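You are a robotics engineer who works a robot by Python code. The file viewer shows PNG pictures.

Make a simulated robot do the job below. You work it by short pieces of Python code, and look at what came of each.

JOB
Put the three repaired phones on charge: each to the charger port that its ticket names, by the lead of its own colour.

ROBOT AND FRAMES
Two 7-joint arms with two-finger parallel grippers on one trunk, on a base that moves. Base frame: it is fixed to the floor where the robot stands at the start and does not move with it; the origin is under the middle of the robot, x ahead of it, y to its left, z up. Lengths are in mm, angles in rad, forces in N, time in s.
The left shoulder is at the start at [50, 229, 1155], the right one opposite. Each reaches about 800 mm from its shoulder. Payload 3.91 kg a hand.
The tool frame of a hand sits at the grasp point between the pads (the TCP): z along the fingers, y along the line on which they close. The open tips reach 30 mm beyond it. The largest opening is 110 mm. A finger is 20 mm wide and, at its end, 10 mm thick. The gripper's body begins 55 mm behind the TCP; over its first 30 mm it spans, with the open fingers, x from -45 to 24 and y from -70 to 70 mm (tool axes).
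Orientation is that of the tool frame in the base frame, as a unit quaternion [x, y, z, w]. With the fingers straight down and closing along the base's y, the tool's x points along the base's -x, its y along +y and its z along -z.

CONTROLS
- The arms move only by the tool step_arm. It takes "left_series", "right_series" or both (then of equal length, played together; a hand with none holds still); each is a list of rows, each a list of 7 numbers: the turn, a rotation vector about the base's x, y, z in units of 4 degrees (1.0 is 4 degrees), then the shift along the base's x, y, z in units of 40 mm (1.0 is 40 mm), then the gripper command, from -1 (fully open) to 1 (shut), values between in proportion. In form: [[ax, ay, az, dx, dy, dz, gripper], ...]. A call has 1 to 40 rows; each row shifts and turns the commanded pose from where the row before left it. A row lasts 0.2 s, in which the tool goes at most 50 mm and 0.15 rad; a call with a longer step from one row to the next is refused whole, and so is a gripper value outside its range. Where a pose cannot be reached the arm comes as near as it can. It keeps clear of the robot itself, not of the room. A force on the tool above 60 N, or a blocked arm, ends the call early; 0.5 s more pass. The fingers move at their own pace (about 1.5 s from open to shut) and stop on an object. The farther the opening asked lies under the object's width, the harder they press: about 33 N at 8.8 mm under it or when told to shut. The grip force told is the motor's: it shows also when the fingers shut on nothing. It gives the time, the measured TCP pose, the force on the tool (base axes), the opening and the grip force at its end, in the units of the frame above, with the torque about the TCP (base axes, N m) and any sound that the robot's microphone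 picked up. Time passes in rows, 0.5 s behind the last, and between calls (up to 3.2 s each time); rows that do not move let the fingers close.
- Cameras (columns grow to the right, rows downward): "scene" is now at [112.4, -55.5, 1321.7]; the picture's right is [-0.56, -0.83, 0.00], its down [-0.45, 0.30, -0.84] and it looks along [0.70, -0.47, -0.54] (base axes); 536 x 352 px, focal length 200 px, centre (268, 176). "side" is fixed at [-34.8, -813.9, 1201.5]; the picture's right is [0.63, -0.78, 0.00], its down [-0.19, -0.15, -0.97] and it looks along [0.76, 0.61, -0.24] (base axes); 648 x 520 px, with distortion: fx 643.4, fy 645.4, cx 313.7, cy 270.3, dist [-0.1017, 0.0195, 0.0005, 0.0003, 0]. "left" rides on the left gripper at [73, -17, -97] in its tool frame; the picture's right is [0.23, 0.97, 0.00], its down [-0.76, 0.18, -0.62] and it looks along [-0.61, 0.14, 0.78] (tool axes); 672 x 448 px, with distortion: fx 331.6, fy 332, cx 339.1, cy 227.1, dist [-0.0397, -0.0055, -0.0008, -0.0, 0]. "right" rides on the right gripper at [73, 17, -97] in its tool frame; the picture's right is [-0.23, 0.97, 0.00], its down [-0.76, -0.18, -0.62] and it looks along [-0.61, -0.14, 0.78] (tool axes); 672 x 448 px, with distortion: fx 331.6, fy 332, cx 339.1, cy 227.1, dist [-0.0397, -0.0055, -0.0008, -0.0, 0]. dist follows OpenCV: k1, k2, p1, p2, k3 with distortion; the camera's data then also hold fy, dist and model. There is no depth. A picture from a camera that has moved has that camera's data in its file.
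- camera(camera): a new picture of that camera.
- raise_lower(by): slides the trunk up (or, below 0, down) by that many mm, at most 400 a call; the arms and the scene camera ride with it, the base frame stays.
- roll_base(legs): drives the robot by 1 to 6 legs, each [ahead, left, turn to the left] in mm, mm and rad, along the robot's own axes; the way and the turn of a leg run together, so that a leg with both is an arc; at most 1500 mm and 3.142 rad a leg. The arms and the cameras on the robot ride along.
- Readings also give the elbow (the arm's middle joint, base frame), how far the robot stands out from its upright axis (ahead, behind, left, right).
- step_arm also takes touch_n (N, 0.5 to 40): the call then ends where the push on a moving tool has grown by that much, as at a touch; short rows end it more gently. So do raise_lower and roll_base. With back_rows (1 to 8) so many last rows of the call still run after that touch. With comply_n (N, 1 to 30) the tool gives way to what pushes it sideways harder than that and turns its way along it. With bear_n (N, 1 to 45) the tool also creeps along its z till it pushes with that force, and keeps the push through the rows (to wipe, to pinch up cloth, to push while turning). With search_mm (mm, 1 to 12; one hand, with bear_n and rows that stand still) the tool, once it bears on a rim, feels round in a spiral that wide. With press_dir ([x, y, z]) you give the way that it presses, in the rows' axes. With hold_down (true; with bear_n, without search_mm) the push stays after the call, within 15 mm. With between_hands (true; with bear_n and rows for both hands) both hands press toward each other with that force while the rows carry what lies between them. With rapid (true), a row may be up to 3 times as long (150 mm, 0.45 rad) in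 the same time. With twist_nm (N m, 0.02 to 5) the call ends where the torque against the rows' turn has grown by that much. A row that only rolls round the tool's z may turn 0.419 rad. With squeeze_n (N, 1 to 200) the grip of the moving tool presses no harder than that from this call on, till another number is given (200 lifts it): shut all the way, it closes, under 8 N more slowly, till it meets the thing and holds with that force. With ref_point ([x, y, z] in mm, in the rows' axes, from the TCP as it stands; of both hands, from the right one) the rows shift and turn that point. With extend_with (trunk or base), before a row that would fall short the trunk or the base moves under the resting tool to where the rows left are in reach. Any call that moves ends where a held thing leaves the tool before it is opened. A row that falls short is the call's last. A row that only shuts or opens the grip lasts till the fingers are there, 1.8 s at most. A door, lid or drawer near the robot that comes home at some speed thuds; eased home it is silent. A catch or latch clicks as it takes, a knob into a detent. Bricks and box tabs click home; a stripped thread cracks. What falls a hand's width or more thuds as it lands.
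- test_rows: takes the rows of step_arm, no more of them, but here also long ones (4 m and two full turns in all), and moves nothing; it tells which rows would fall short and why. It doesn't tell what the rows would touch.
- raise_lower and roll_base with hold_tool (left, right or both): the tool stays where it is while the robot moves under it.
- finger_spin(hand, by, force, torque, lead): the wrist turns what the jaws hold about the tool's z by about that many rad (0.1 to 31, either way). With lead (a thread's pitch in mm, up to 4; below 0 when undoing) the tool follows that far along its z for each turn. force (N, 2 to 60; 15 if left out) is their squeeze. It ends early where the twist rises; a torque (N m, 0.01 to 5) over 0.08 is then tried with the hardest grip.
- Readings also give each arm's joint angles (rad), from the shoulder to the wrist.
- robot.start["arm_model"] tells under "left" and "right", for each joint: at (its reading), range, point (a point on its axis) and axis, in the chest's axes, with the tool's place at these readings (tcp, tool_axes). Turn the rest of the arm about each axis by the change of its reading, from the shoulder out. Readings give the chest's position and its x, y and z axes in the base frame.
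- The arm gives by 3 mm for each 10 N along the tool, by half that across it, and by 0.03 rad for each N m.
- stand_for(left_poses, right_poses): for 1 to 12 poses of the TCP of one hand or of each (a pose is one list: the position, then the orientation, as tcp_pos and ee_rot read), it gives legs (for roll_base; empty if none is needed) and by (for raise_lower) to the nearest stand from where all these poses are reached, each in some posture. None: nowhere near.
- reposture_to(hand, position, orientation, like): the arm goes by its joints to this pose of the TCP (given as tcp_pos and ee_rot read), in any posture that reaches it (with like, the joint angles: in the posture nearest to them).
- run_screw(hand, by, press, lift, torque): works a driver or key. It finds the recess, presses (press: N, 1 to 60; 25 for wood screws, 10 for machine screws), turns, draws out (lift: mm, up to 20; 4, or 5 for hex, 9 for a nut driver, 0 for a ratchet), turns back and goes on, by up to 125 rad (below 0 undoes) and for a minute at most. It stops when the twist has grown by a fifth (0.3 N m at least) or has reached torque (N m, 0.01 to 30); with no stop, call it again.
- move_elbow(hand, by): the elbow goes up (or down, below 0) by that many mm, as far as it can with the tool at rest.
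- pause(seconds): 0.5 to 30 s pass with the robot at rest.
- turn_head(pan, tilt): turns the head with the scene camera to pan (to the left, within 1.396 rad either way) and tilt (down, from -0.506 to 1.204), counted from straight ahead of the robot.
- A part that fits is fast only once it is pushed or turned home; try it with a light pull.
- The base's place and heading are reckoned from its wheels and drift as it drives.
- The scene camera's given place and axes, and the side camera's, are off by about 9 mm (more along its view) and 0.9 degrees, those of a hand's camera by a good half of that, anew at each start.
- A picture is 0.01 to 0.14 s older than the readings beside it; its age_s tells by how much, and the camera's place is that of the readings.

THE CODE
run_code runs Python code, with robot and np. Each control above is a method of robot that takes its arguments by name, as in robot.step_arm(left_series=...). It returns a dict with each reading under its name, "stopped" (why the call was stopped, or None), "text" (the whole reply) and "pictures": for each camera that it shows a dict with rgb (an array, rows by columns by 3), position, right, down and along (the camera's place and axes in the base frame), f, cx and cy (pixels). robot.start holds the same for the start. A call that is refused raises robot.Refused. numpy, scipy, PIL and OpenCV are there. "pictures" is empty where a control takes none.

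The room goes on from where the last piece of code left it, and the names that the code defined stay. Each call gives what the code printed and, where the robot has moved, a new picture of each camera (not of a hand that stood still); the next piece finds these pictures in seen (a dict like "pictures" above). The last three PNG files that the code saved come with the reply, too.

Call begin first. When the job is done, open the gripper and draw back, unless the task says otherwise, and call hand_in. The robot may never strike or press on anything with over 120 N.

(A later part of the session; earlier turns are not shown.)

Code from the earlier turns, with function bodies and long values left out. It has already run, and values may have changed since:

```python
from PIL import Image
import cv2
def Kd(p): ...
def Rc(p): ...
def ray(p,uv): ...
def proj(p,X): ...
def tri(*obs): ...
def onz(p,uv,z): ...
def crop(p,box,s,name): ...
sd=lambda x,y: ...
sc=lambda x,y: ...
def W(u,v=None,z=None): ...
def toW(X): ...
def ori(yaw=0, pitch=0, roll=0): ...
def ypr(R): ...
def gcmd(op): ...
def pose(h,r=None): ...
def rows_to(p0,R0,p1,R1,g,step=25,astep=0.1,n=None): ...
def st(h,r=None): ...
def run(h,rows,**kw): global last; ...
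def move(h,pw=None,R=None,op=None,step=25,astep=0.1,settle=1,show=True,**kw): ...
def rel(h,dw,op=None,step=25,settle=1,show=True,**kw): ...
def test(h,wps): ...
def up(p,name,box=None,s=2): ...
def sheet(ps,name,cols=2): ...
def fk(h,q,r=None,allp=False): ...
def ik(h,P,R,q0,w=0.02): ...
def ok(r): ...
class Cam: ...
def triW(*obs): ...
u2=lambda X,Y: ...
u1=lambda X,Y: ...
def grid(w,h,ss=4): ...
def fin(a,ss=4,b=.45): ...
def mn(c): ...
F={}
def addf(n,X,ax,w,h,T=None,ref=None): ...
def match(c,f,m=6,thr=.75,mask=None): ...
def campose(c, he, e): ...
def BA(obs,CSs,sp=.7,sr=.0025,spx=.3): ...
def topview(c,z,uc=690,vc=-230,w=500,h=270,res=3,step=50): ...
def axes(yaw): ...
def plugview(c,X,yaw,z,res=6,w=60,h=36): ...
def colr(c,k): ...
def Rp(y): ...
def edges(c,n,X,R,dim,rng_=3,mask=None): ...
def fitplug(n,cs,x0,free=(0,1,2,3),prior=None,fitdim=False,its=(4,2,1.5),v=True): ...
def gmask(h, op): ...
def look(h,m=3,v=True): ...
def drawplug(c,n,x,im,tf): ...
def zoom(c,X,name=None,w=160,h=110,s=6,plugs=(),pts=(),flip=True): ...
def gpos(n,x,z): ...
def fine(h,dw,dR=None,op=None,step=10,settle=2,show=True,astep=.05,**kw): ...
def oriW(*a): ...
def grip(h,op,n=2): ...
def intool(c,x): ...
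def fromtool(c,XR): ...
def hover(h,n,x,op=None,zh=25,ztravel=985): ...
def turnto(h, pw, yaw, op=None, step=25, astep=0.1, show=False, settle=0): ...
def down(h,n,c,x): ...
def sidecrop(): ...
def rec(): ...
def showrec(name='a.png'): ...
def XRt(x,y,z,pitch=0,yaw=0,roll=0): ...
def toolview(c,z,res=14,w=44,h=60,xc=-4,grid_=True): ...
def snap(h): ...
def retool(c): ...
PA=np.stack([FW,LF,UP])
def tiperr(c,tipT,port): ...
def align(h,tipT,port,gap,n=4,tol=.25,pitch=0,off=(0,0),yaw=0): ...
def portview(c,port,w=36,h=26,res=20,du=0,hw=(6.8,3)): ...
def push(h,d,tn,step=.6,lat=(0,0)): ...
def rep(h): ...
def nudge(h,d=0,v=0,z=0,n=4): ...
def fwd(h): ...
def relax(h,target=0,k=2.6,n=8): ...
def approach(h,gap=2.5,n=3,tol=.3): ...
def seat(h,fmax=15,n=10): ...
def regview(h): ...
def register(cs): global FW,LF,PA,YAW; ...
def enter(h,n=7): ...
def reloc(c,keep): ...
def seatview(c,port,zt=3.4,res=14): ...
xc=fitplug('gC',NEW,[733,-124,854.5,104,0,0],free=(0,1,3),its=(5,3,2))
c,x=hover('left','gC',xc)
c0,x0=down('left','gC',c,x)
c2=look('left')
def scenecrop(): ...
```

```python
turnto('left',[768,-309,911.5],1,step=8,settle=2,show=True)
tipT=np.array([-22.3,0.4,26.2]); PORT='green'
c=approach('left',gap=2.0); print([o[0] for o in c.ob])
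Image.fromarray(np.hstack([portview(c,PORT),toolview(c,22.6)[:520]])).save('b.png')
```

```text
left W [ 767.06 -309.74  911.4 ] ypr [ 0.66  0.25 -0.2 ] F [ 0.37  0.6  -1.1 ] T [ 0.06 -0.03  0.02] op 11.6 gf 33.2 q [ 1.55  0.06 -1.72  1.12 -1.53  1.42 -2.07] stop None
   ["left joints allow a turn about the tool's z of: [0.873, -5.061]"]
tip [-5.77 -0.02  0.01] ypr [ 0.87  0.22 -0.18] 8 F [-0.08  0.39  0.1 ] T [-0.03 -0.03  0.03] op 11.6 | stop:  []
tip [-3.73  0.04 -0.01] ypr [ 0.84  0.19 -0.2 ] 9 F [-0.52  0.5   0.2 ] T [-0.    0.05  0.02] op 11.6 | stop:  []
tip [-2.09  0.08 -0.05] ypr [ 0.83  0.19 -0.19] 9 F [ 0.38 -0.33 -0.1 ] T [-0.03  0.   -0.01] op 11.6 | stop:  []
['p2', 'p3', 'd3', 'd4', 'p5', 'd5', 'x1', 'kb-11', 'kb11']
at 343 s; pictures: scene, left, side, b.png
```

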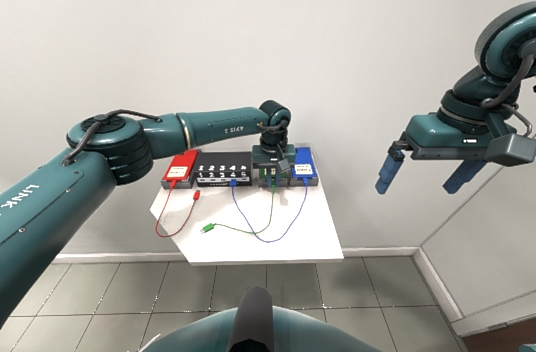

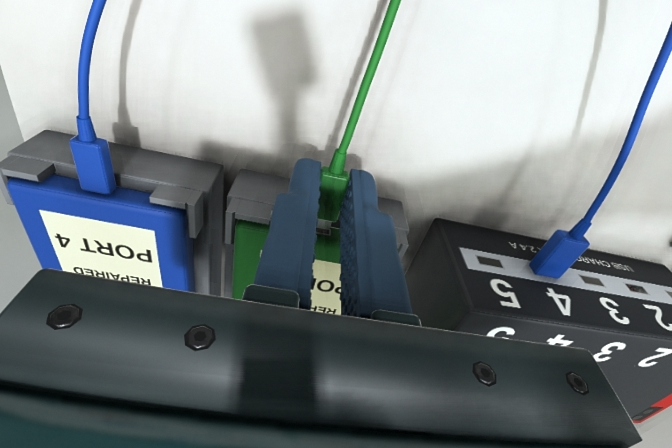

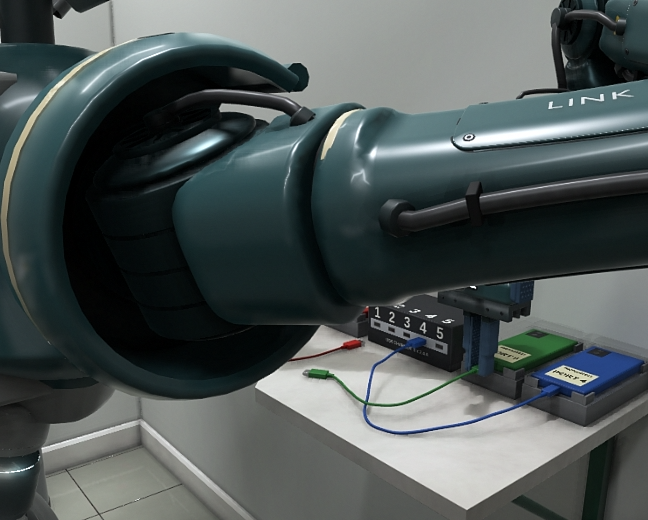

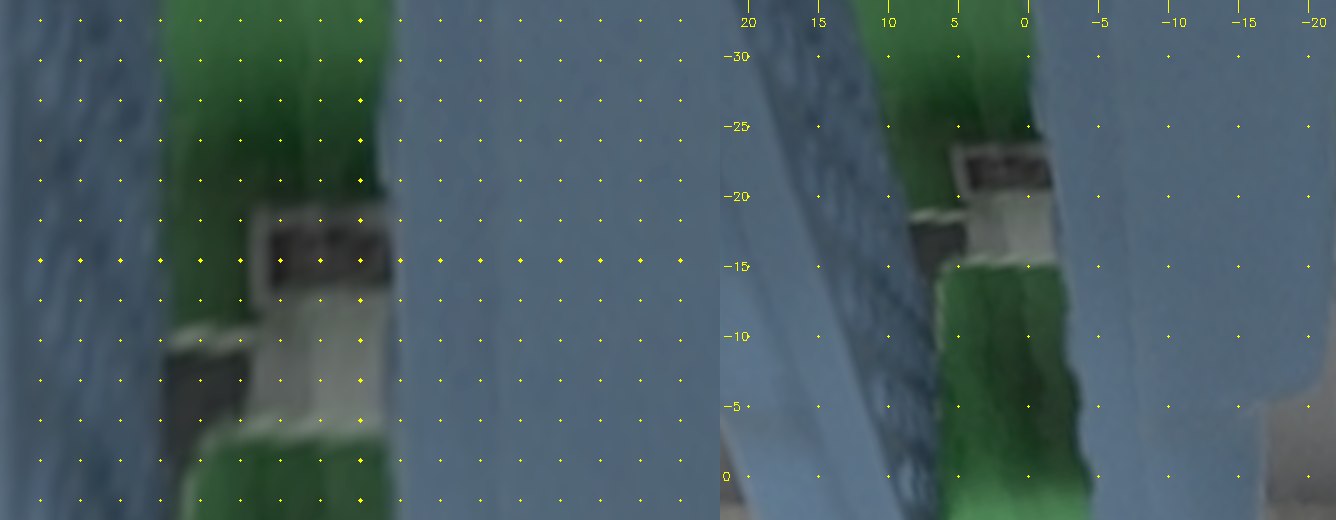

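```python
c=enter('left',8)
if tiperr(c,tipT,PORT)[0]>1.8: c=seat('left',13.5)
```

```text
tip [-0.58  0.08  0.02] ypr [ 0.85  0.13 -0.17] 9 F [-0.29  0.86 -1.1 ] T [0.01 0.04 0.01] op 11.6 | stop:  []
tip [0.4  0.18 0.48] ypr [ 0.84  0.09 -0.19] 9 F [-2.55 -0.03 -1.7 ] T [0.   0.07 0.01] op 11.6 | stop:  []
tip [ 0.88  0.12 -0.03] ypr [ 0.86  0.01 -0.18] 9 F [-3.62 -0.77 -1.3 ] T [0.01 0.1  0.01] op 11.6 | stop:  []
tip [ 1.54  0.05 -0.11] ypr [ 0.86 -0.12 -0.17] 8 F [-6.48  0.66 -0.2 ] T [-0.01  0.15  0.03] op 11.6 | stop:  []
tip [ 2.27 -0.05 -0.13] ypr [ 0.83 -0.2  -0.16] 9 F [-6.46  0.56 -0.6 ] T [0.06 0.2  0.01] op 11.6 | stop:  []
tip [ 2.76 -0.1  -0.15] ypr [ 0.79 -0.33 -0.14] 8 F [-7.74  2.23  0.3 ] T [0.08 0.2  0.  ] op 11.6 | stop:  []
tip [ 3.47 -0.43 -0.12] ypr [ 0.82 -0.28 -0.1 ] 9 F [-8.53  1.14 -0.2 ] T [0.05 0.15 0.03] op 11.6 | stop:  []
tip [ 3.64 -0.45 -0.13] ypr [ 0.81 -0.37 -0.09] 9 F [-10.18   1.71   0.2 ] T [0.06 0.25 0.02] op 11.6 | stop:  []
tip [ 6.48 -0.51 -0.12] ypr [ 0.85 -0.26 -0.1 ] 8 F [-7.83  1.7   0.3 ] T [0.04 0.21 0.03] op 11.6 | stop:  ['heard: snap']
tip [ 6.85 -0.54 -0.14] ypr [ 0.86 -0.41 -0.06] 8 F [-10.5    2.26   0.6 ] T [0.07 0.27 0.05] op 11.6 | stop:  []
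tip [ 6.87 -0.58 -0.13] ypr [ 0.83 -0.6  -0.03] 8 F [-12.54   2.23  -0.5 ] T [0.11 0.3  0.06] op 11.6 | stop:  []
tip [ 6.92 -0.59 -0.15] ypr [ 0.79 -0.72  0.01] 8 F [-14.73   3.4    1.8 ] T [0.1  0.39 0.05] op 11.6 | stop:  []
at 359 s; pictures: scene, left, side, a.png
```

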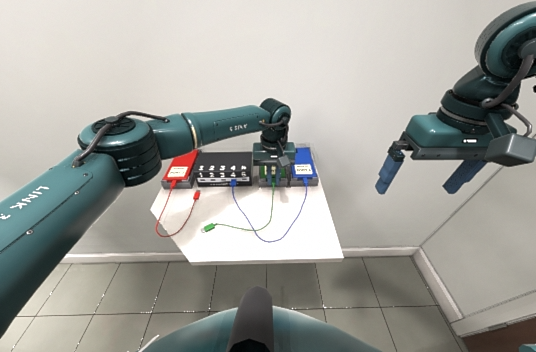

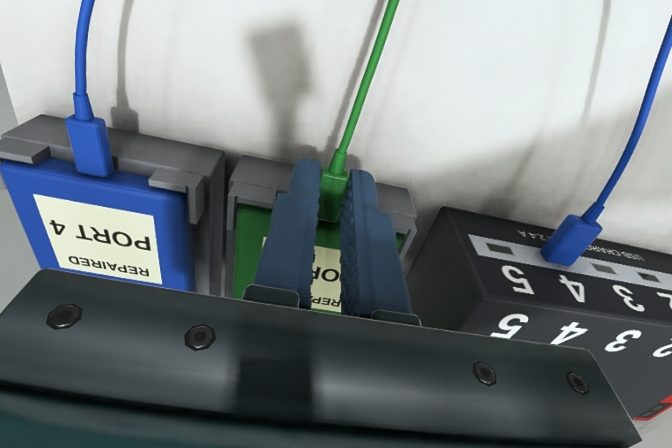

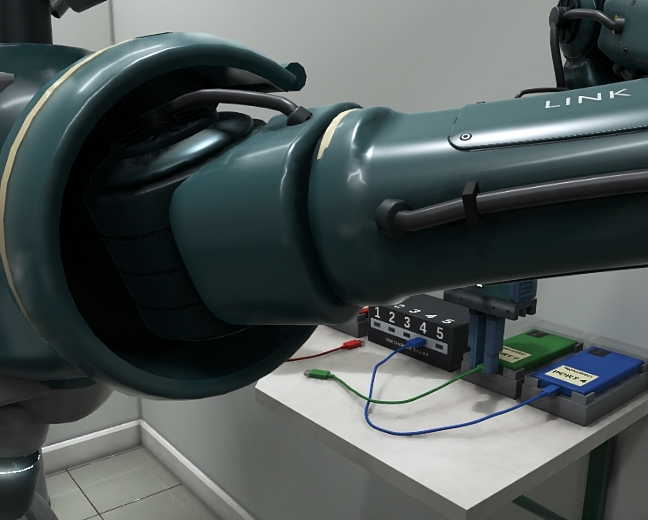

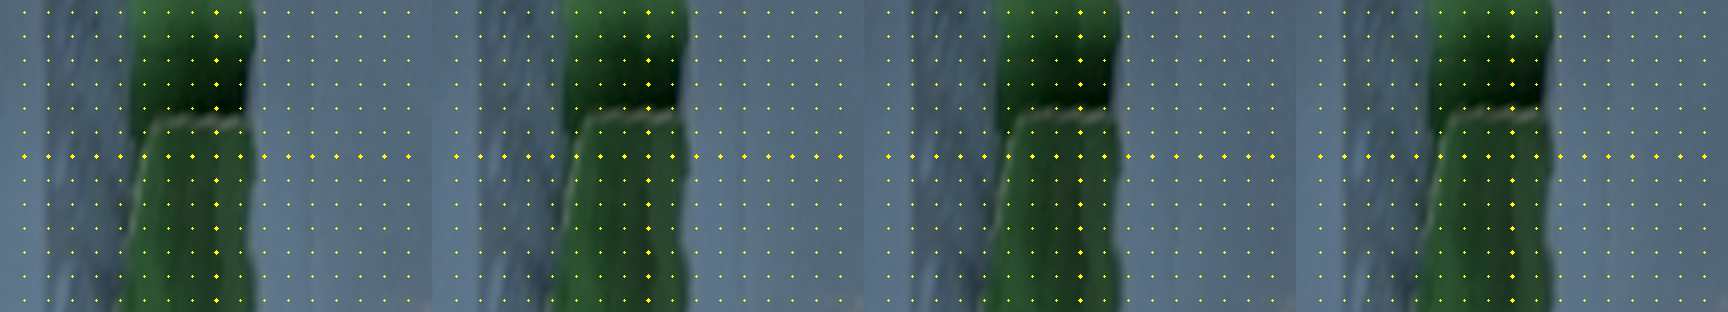

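```python
relax('left',1.0)
r=grip('left',22,2)
r=fine('left',[-4,0,2],show=False,settle=0)
r=fine('left',[-6,0,35],step=10,show=False)
c=look('left')
r=move('left',[640,-190,1010],ori(0,0),op=110,settle=2,show=False); cl=look('left')
r=move('left',[640,-150,950],ori(0,8),settle=2,show=False); cl2=look('left')
Image.fromarray(topview(cl,853,uc=690,vc=-200,w=480,h=300)).save('b.png')
zoom(cl2,[650,-140,855],'a.png')
```

```text
tip [ 6.94 -0.61 -0.16] ypr [ 0.86 -0.46 -0.06] 8 F [-10.73   1.9   -0.2 ] T [0.03 0.29 0.08] op 11.6 | stop:  []
tip [ 6.91 -0.61 -0.11] ypr [ 0.89  0.03 -0.2 ] 8 F [-3.37 -0.   -0.1 ] T [0.01 0.09 0.03] op 11.6 | stop:  []
tip [ 6.37 -0.34  0.4 ] ypr [ 0.89  0.24 -0.18] 8 F [ 1.26 -0.65 -0.5 ] T [ 0.01 -0.03  0.02] op 11.6 | stop:  []
left W [ 790.11 -309.52  911.  ] ypr [ 1.    0.24 -0.09] F [-0.14  0.17 -1.  ] T [-0.01  0.02 -0.02] op 22.1 gf 0.1 q [ 1.54  0.01 -1.71  0.97 -1.52  1.43 -2.17] stop None
   ["left joints allow a turn about the tool's z of: [0.698, -5.236]"]
look left ['p1', 'p2', 'd2', 't2', 'p3', 'd3', 't3', 'd4', 't4', 'p5', 'd5', 't5', 'kb-1-1', 'kb-11', 'kb1-1', 'kb11'] err 0.12 tcp [ 780.1  -308.69  948.25] ypr [ 0.91  0.29 -0.2 ] d [-0.05 -0.23 -0.67]
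look left ['p1', 'p2', 'p3', 'p5', 'kr11', 'kg-11'] err 0.1 tcp [ 640.89 -190.49 1009.57] ypr [-0.17  0.14 -0.02] d [-0.33 -0.26  0.04]
look left ['x1', 'x2'] err 0.05 tcp [ 641.58 -149.6   950.72] ypr [-0.23  7.67  0.12] d [ 0.01 -0.43  0.02]
at 370 s; pictures: scene, left, side, b.png, a.png
```

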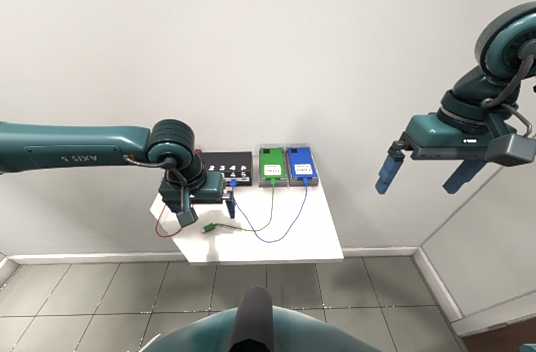

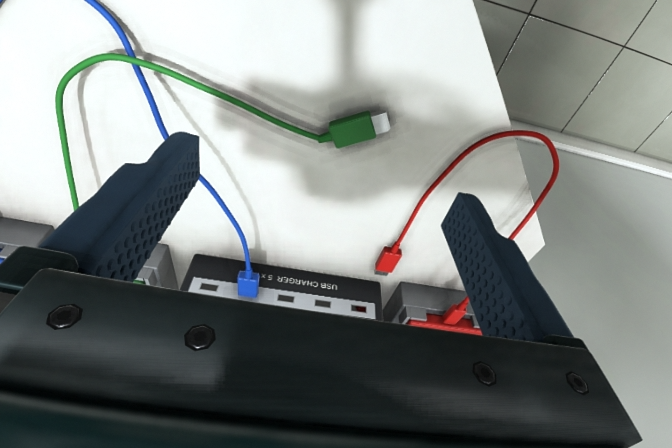

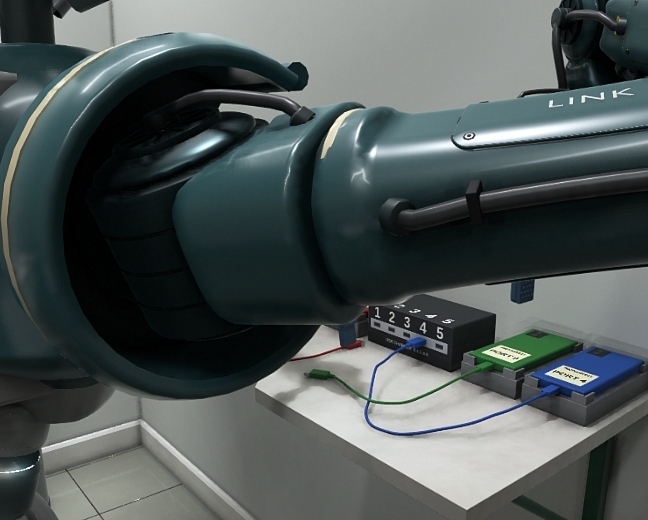

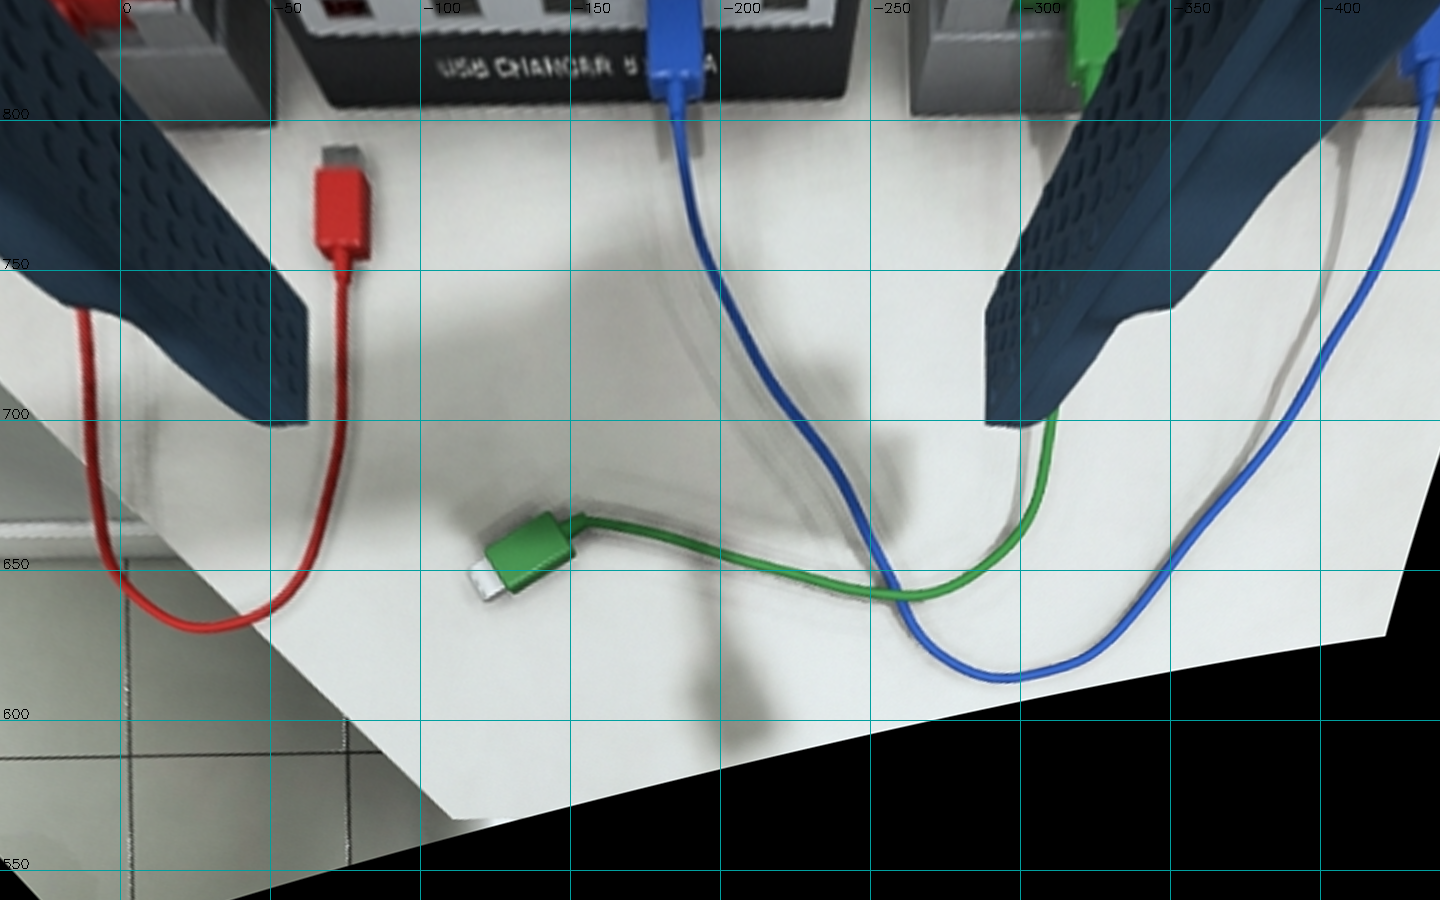

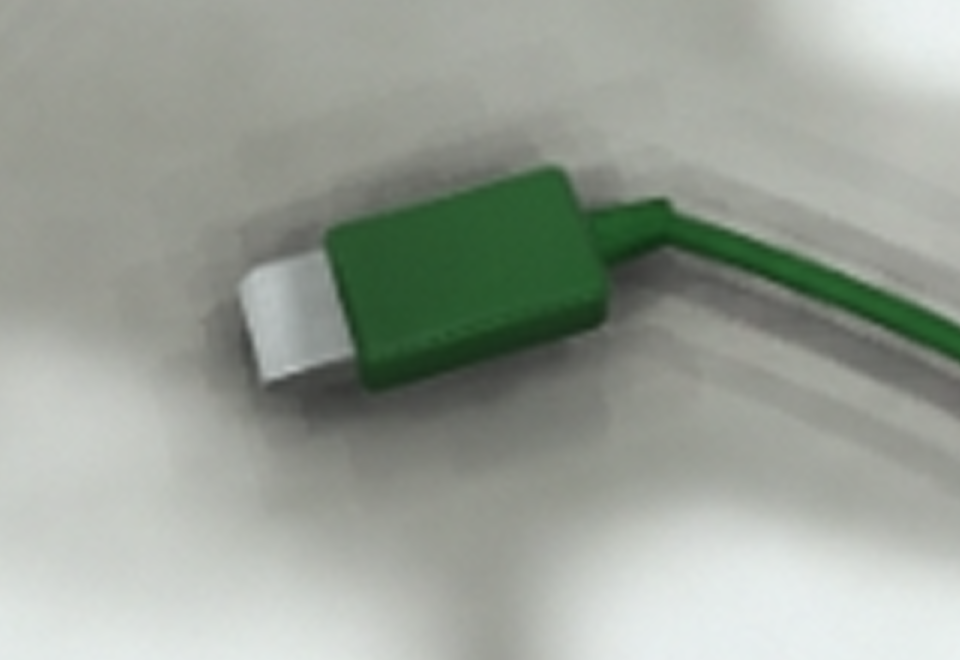

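```python
x=fitplug('gA',[cl,cl2],[655,-137,855,122,0,0],free=(0,1,3),its=(5,3,2))
r=move('left',[650,-140,990],ori(0,0),op=30,show=False)
c,x=hover('left','gA',x)
x6=fitplug('gA',[cl,cl2,c],x[:6],free=range(5),its=(3,2,1.5))
c0,x0=down('left','gA',c,x)
r=grip('left',0,3)
r=fine('left',[0,0,25])
c2=look('left')
Image.fromarray(np.hstack([toolview(c0,22),toolview(c2,22)])).save('a.png')
```

```text
gA [ 655.49 -137.02  855.    122.04    0.      0.     25.     15.4     7.6 ] views 2 pts 113 rms 0.59
look left [] err None tcp [ 658.11 -140.42  904.84] ypr [121.95   0.02  -0.08] d [0. 0. 0.]
gA [ 654.4  -137.52  855.    121.83    0.      0.     25.     15.4     7.6 ] views 1 pts 78 rms 0.1
gA [ 654.74 -137.69  856.21  121.96   -3.57    0.     25.     15.4     7.6 ] views 3 pts 194 rms 0.49
left W [ 654.21 -140.16  879.6 ] ypr [121.87  -0.09  -0.07] F [-0.23  0.56  0.  ] T [ 0.01  0.   -0.02] op 29.9 gf 0.1 q [ 1.62  0.69 -1.91  1.93 -1.64  1.27  0.22] stop stopped in row 12 (left hand): the force on the tool changed by as much as was asked; the commanded pose now lies on the row's line, as far along as the tool got
   ["left joints allow a turn about the tool's z of: [3.142, -2.793]", "stopped in row 12 (left hand): the force on the tool changed by as much as was asked; the commanded pose now lies on the row's line, as far along as the tool got"]
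look left [] err None tcp [ 655.81 -140.87  880.76] ypr [121.82  -0.05  -0.06] d [0. 0. 0.]
gA [ 654.07 -138.06  855.    121.47    0.      0.     25.     15.4     7.6 ] views 1 pts 87 rms 0.29
in tool [-3.32  0.02 25.76]
left W [ 654.19 -140.06  879.6 ] ypr [121.87  -0.09  -0.07] F [-0.73 -0.38 -0.8 ] T [-0.01 -0.02 -0.01] op 14.6 gf 33.0 q [ 1.62  0.69 -1.91  1.93 -1.64  1.27  0.22] stop None
   ["left joints allow a turn about the tool's z of: [3.142, -2.793]"]
left W [ 655.92 -139.55  903.9 ] ypr [121.87  -0.09  -0.07] F [ 0.47 -0.71  0.3 ] T [0.01 0.02 0.  ] op 14.6 gf 32.3 q [ 1.66  0.71 -1.88  1.95 -1.6   1.32  0.22] stop None
   ["left joints allow a turn about the tool's z of: [3.142, -2.793]"]
look left [] err None tcp [ 656.72 -139.33  905.94] ypr [121.83  -0.06  -0.08] d [0. 0. 0.]
at 384 s; pictures: scene, left, side, a.png
```

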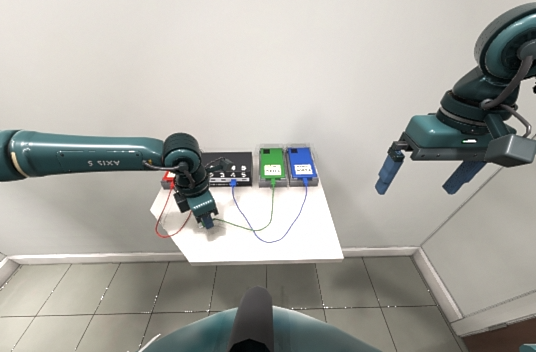

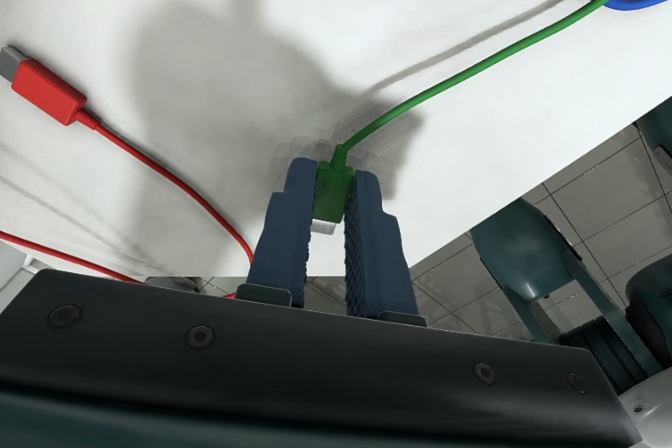

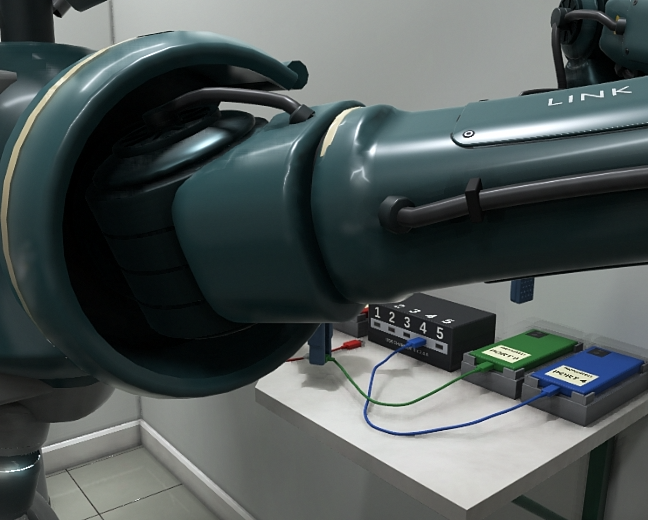

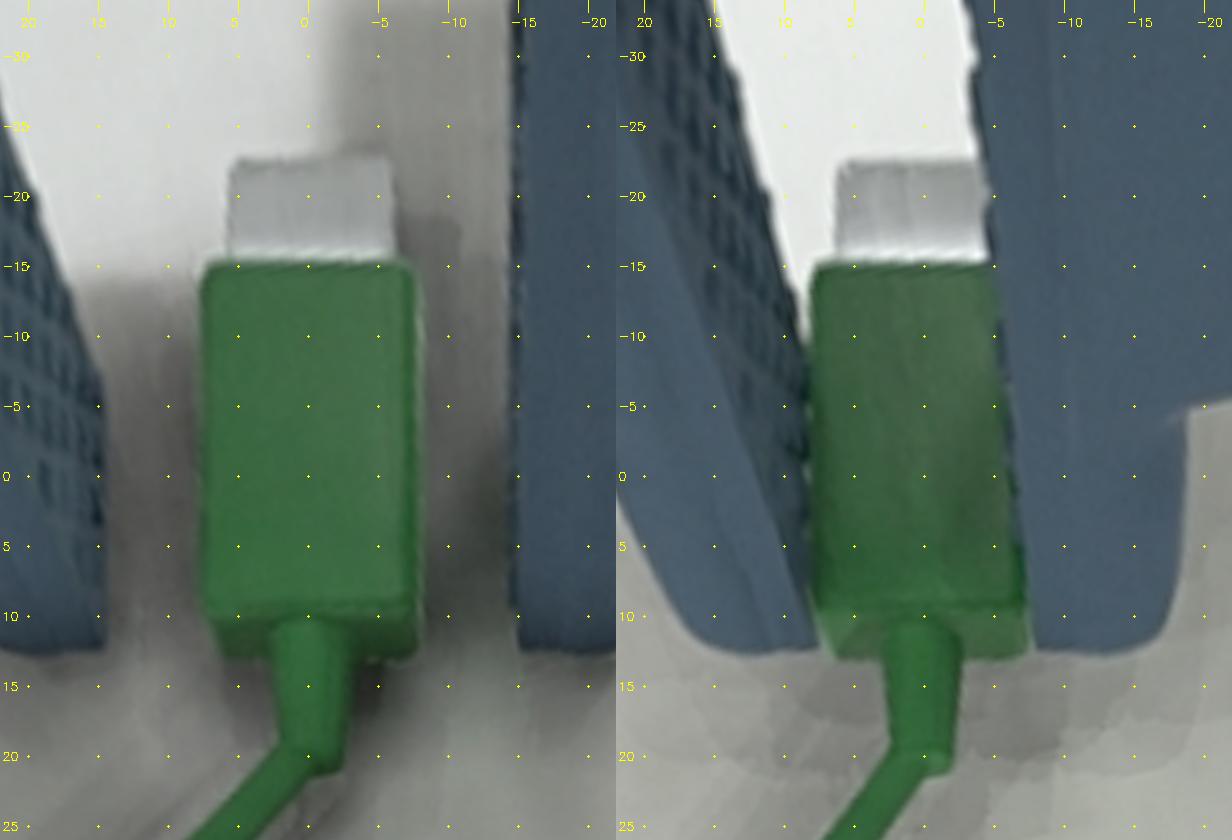

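```python
turnto('left',[685,-160,945],70,step=8,settle=1); rec()
turnto('left',[725,-210,940],15,step=8,settle=1); rec()
turnto('left',[762,-221,925],1,step=8,settle=1,show=True); rec()
showrec()
c=look('left'); Image.fromarray(topview(c,882,uc=760,vc=-220,w=200,h=140,res=5,step=10)).save('b.png')
```

```text
left W [ 760.54 -222.35  925.9 ] ypr [ 1.13 -0.    0.  ] F [ 0.09 -0.39 -0.3 ] T [0.03 0.01 0.  ] op 14.7 gf 33.2 q [ 1.59  0.33 -1.74  1.36 -1.52  1.41 -2.09] stop None
   ["left joints allow a turn about the tool's z of: [0.873, -5.061]"]
look left ['p1', 'd1', 'p2', 'd2', 'x1', 'kr-11', 'kr11', 'kg-11', 'kg11'] err 0.09 tcp [ 761.65 -221.52  925.76] ypr [ 1.09  0.05 -0.08] d [-0.73  0.55  0.66]
at 390 s; pictures: scene, left, side, a.png, b.png
```

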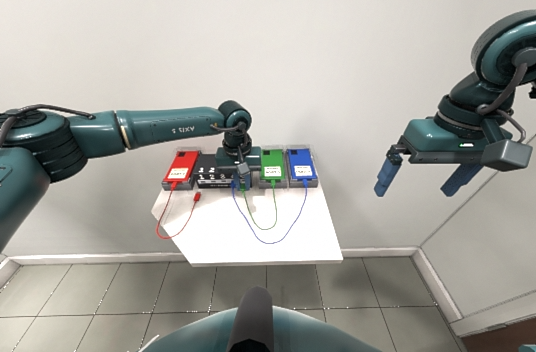

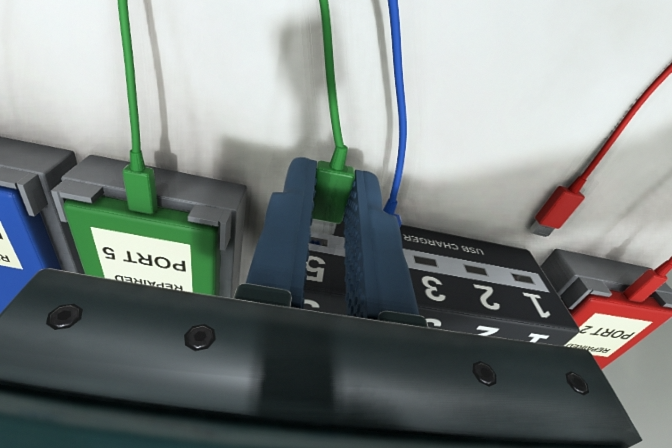

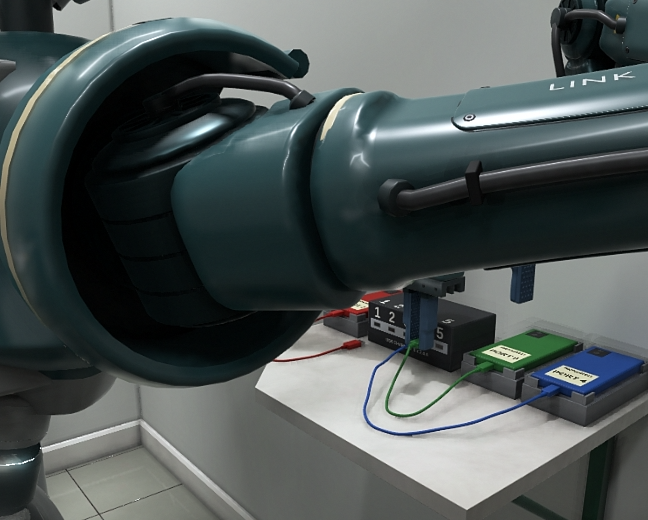

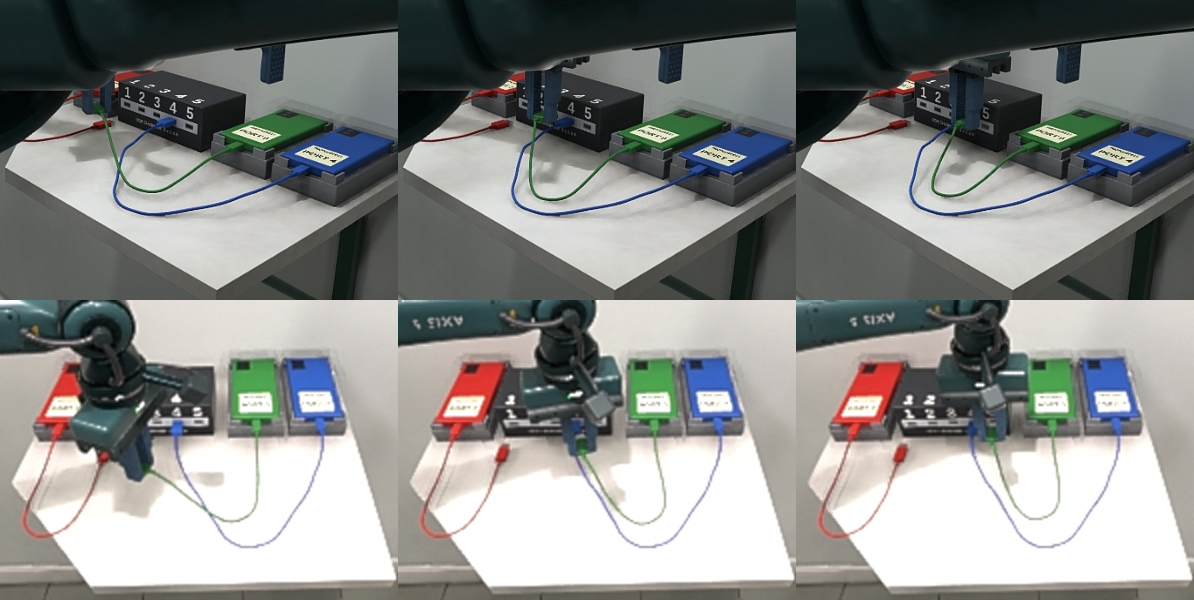

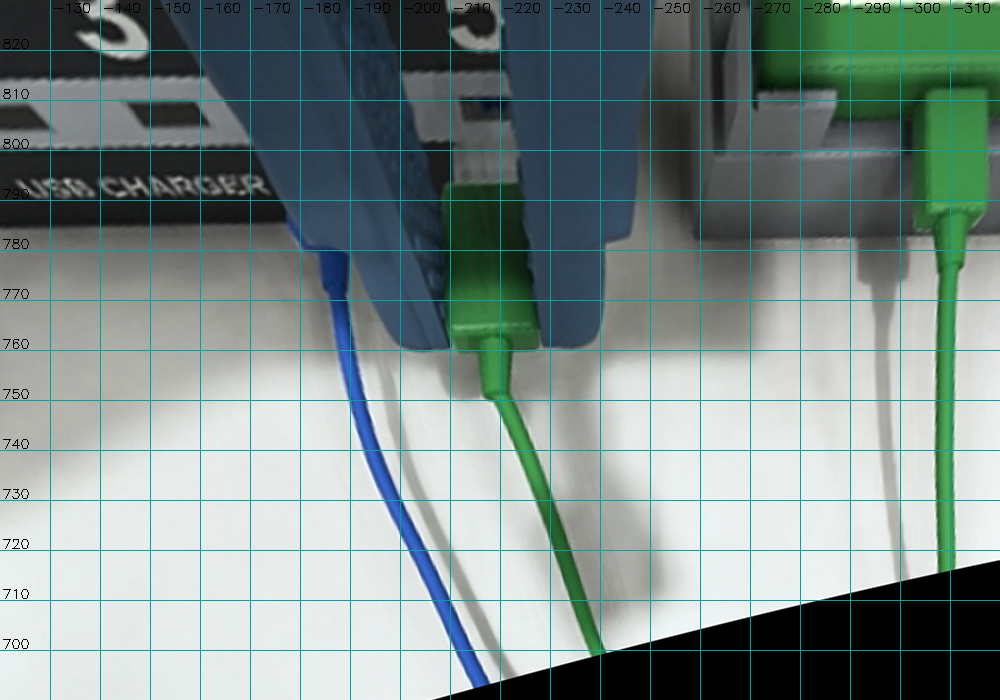

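```python
tipT=np.array([-24.5,0.4,25.8]); PORT='p5'
e=tiperr(c,tipT,PORT); fine('left',PA.T@np.array([2,-e[1],-e[2]]),step=4,show=False)
c=approach('left',gap=2.0); print([o[0] for o in c.ob])
Image.fromarray(np.hstack([portview(c,PORT),toolview(c,22)[:520]])).save('b.png')
c=enter('left',8)
```

```text
tip [-5.53 -0.54 -0.29] ypr [ 1.13  0.   -0.05] 8 F [-0.47  0.31 -0.6 ] T [-0.02 -0.04  0.04] op 14.6 | stop:  []
tip [-3.42  0.53 -0.29] ypr [ 1.18 -0.01 -0.06] 9 F [ 0.1  -0.49 -0.4 ] T [-0.05  0.02 -0.01] op 14.6 | stop:  []
tip [-1.78  0.6   0.68] ypr [ 1.18  0.01 -0.05] 9 F [-0.27 -0.16 -0.3 ] T [-0.    0.01  0.  ] op 14.6 | stop:  []
tip [-1.73 -0.43 -0.32] ypr [ 1.17  0.04 -0.04] 10 F [-0.99 -1.13 -0.2 ] T [ 0.02  0.   -0.02] op 14.6 | stop:  []
['p1', 'd1', 'p2', 'd2', 'p3', 'd3', 'x1', 'kr11', 'kg-11', 'kg11']
tip [-0.84 -0.44 -0.43] ypr [ 1.15  0.08 -0.05] 10 F [ 0.22 -0.06  0.7 ] T [-0.01  0.04 -0.03] op 14.6 | stop:  []
tip [ 0.13 -0.39 -0.29] ypr [ 1.15  0.07 -0.06] 10 F [0.1  0.02 0.6 ] T [ 0.04 -0.01  0.  ] op 14.6 | stop:  []
tip [ 1.23 -0.41 -0.3 ] ypr [ 1.18 -0.06 -0.03] 11 F [-1.56 -0.33  0.3 ] T [0.   0.03 0.  ] op 14.6 | stop:  []
tip [ 1.92 -0.38 -0.28] ypr [ 1.17 -0.09 -0.05] 11 F [-2.53 -0.13 -0.5 ] T [-0.    0.05 -0.01] op 14.6 | stop:  []
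tip [ 2.63 -0.46 -0.27] ypr [ 1.17 -0.35  0.  ] 11 F [-5.22  1.44  0.3 ] T [ 0.04  0.11 -0.02] op 14.6 | stop:  []
at 402 s; pictures: scene, left, side, b.png, a.png
```

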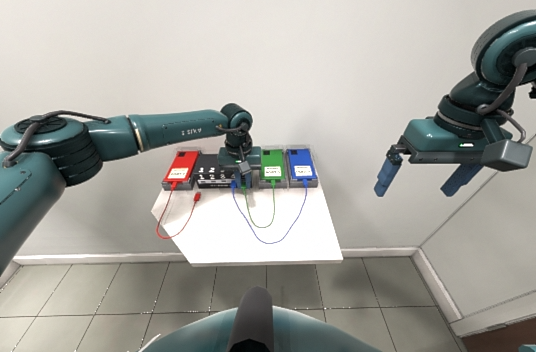

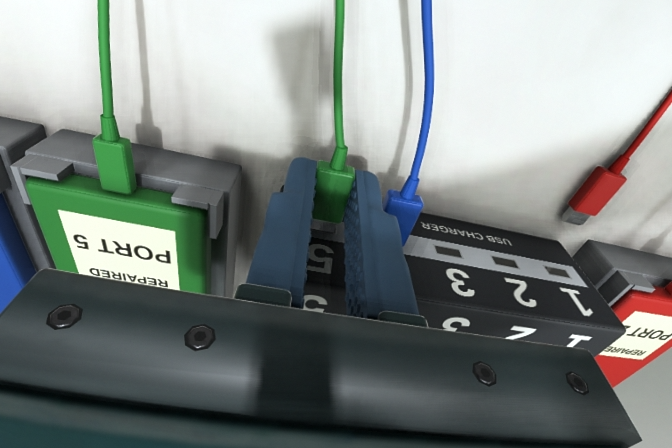

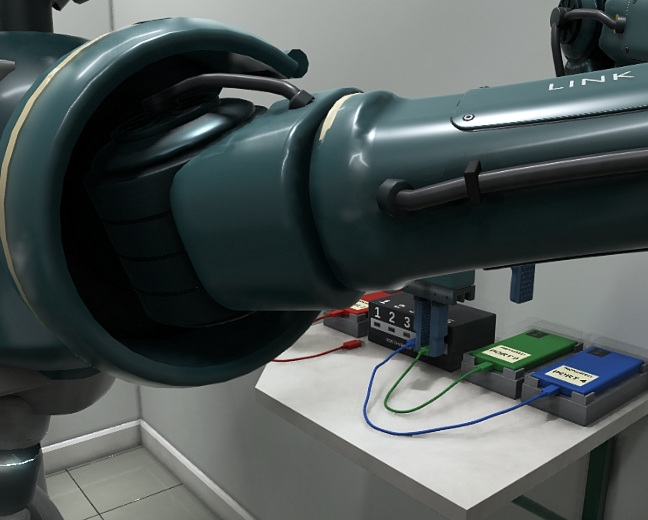

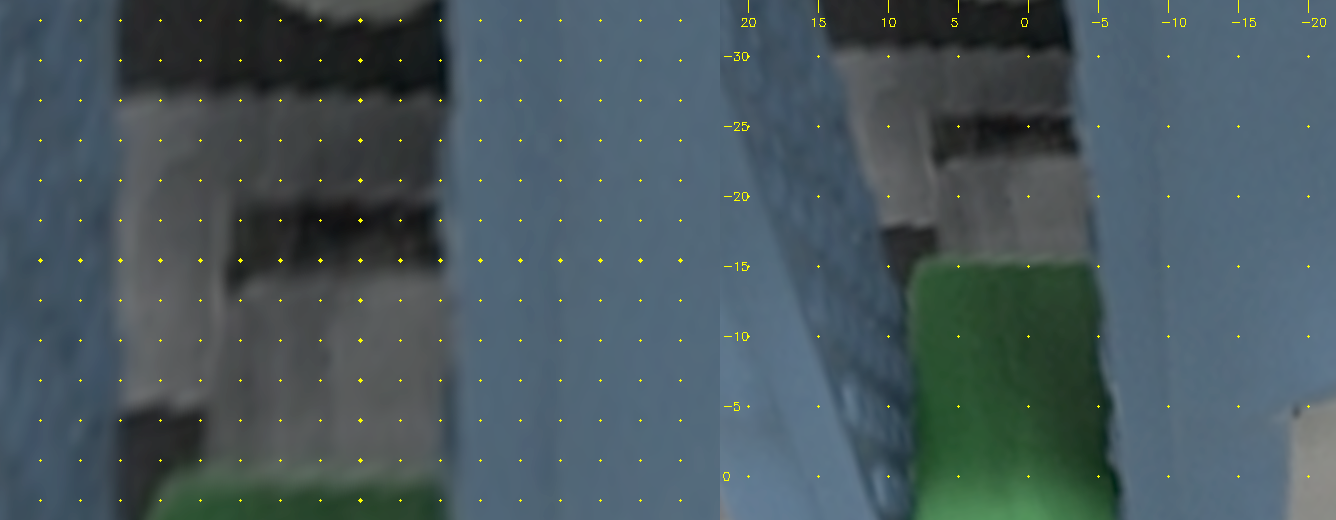

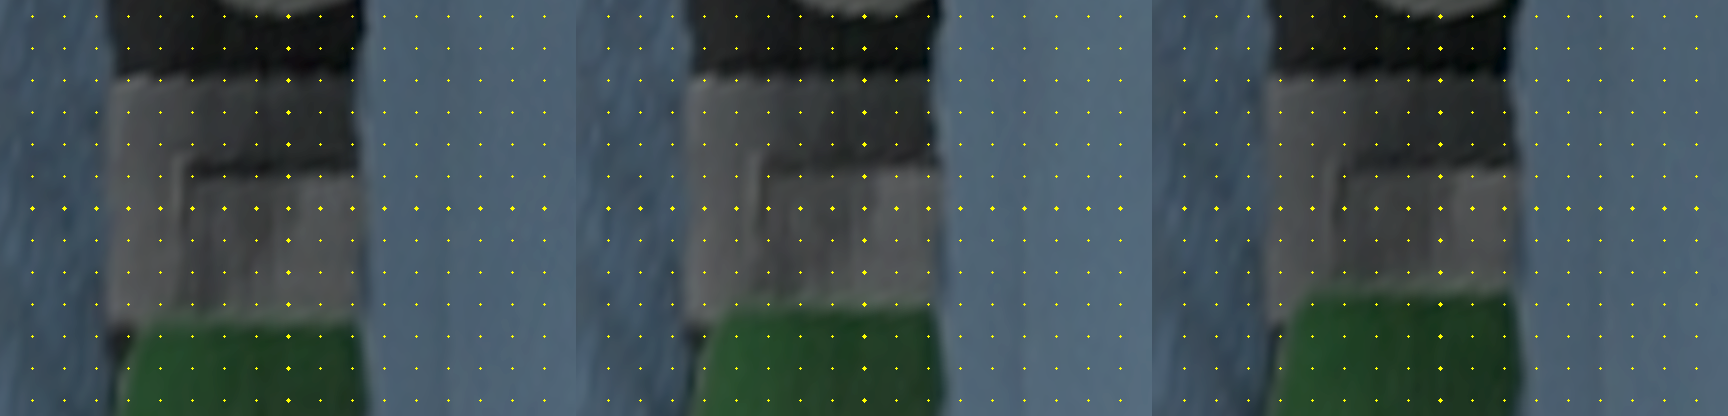

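```python
c=seat('left',13.5,n=12)
```

```text
tip [ 3.29 -0.42 -0.28] ypr [ 1.18 -0.42  0.04] 11 F [-5.66  1.14 -0.2 ] T [0.01 0.09 0.01] op 14.6 | stop:  []
tip [ 3.74 -0.41 -0.28] ypr [ 1.19 -0.49  0.05] 11 F [-7.    1.67  0.5 ] T [0.05 0.18 0.07] op 14.6 | stop:  []
tip [ 4.33 -0.4  -0.28] ypr [ 1.21 -0.56  0.06] 11 F [-8.46  2.28  0.1 ] T [0.06 0.22 0.04] op 14.6 | stop:  []
tip [ 4.69 -0.41 -0.29] ypr [ 1.19 -0.64  0.06] 11 F [-9.97  0.73  1.8 ] T [0.08 0.25 0.07] op 14.6 | stop:  []
tip [ 6.74 -0.38 -0.3 ] ypr [ 1.14 -0.59  0.07] 11 F [-8.74  1.2   0.5 ] T [0.05 0.2  0.01] op 14.6 | stop:  []
tip [ 7.85 -0.37 -0.31] ypr [ 1.12 -0.56  0.04] 11 F [-8.76  1.3   0.3 ] T [0.04 0.22 0.05] op 14.6 | stop:  ['heard: snap']
tip [ 9.12 -0.4  -0.31] ypr [ 1.14 -0.62  0.06] 11 F [-9.43  1.56  0.7 ] T [0.05 0.2  0.03] op 14.6 | stop:  []
tip [ 9.21 -0.38 -0.34] ypr [ 1.14 -0.73  0.08] 11 F [-11.68   2.51   1.  ] T [0.05 0.3  0.02] op 14.6 | stop:  []
tip [ 9.24 -0.38 -0.36] ypr [ 1.13 -0.89  0.13] 11 F [-14.58   2.2    1.1 ] T [0.06 0.36 0.07] op 14.6 | stop:  []
at 413 s; pictures: scene, left, side, a.png
```

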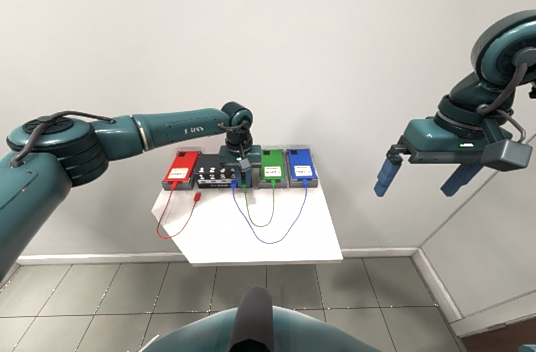

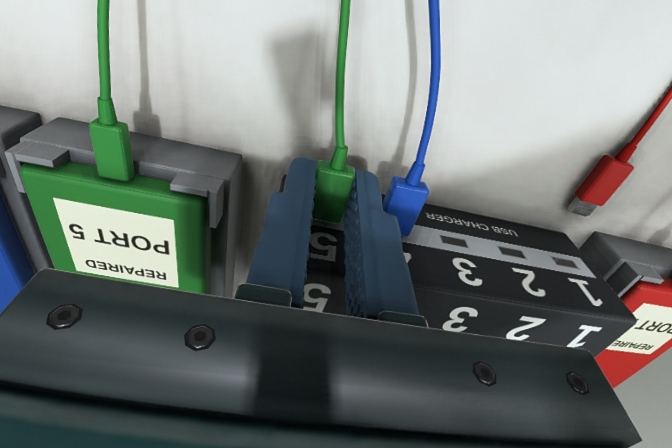

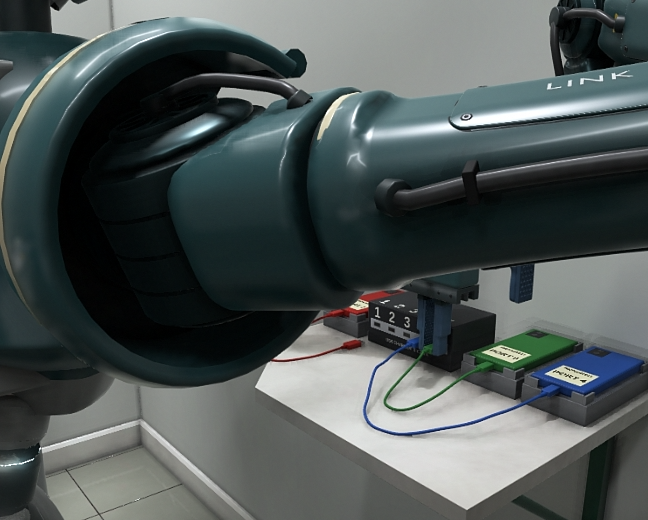

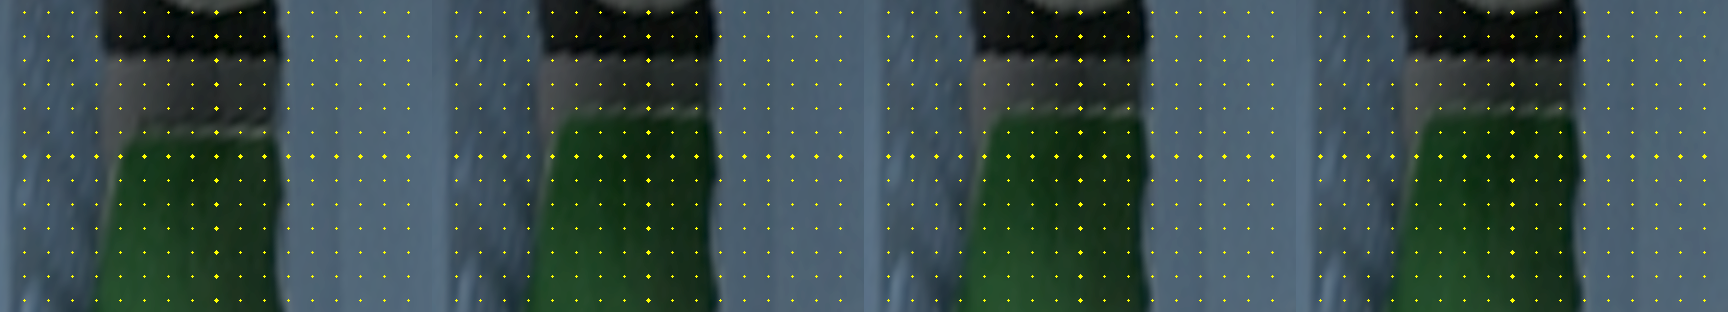

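```python
relax('left',1.2)
r=grip('left',20.5,2)
r=fine('left',[-2,0,15],step=4,show=False,settle=0)
r=fine('left',[-8,0,30],step=10,show=False)
c=look('left'); zoom(c,F['p5']['X'],'b.png')
x=fitplug('rA',[cl,cl2,c],[767,-74,855,1,0,0],free=(0,1,3),its=(5,3,2))
c,x=hover('left','rA',x,ztravel=960)
zoom(c,x[:3],'a.png',plugs=[('rA',x)])
```

```text
tip [ 9.25 -0.36 -0.31] ypr [ 1.13 -0.47  0.03] 11 F [-6.86  1.5  -0.5 ] T [ 0.03  0.18 -0.03] op 14.6 | stop:  []
tip [ 9.23 -0.37 -0.27] ypr [ 1.15  0.03 -0.04] 11 F [-1.03  0.5  -1.  ] T [ 0.    0.04 -0.03] op 14.6 | stop:  []
tip [ 9.22 -0.35 -0.26] ypr [1.25 0.17 0.03] 11 F [ 1.63  0.96 -0.3 ] T [ 0.04 -0.03  0.02] op 14.6 | stop:  []
left W [ 789.34 -220.8   909.4 ] ypr [1.24 0.1  0.13] F [-0.05  0.19  0.4 ] T [ 0.04 -0.    0.  ] op 20.8 gf 0.0 q [ 1.55  0.27 -1.74  1.2  -1.53  1.4  -2.19] stop None
   ["left joints allow a turn about the tool's z of: [0.698, -5.236]"]
look left ['p1', 'd1', 't1', 'p2', 'd2', 't2', 'x1', 'x2', 'kr-1-1', 'kr-11', 'kr1-1', 'kr11', 'kg-1-1', 'kg-11', 'kg1-1', 'kg11', 'kb-1-1', 'kb-11'] err 0.19 tcp [ 779.35 -220.44  954.93] ypr [1.27 0.22 0.05] d [-0.04  1.19 -0.2 ]
rA [766.98 -75.3  855.     0.98   0.     0.    25.    15.4    7.6 ] views 3 pts 156 rms 0.69
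look left ['p3', 'x2', 'kr-11'] err 0.03 tcp [764.9  -76.25 906.28] ypr [ 1.18  0.08 -0.06] d [-0.54 -2.32  0.33]
rA [766.87 -75.2  855.    -0.58   0.     0.    25.    15.4    7.6 ] views 1 pts 86 rms 0.19
at 424 s; pictures: scene, left, side, b.png, a.png
```

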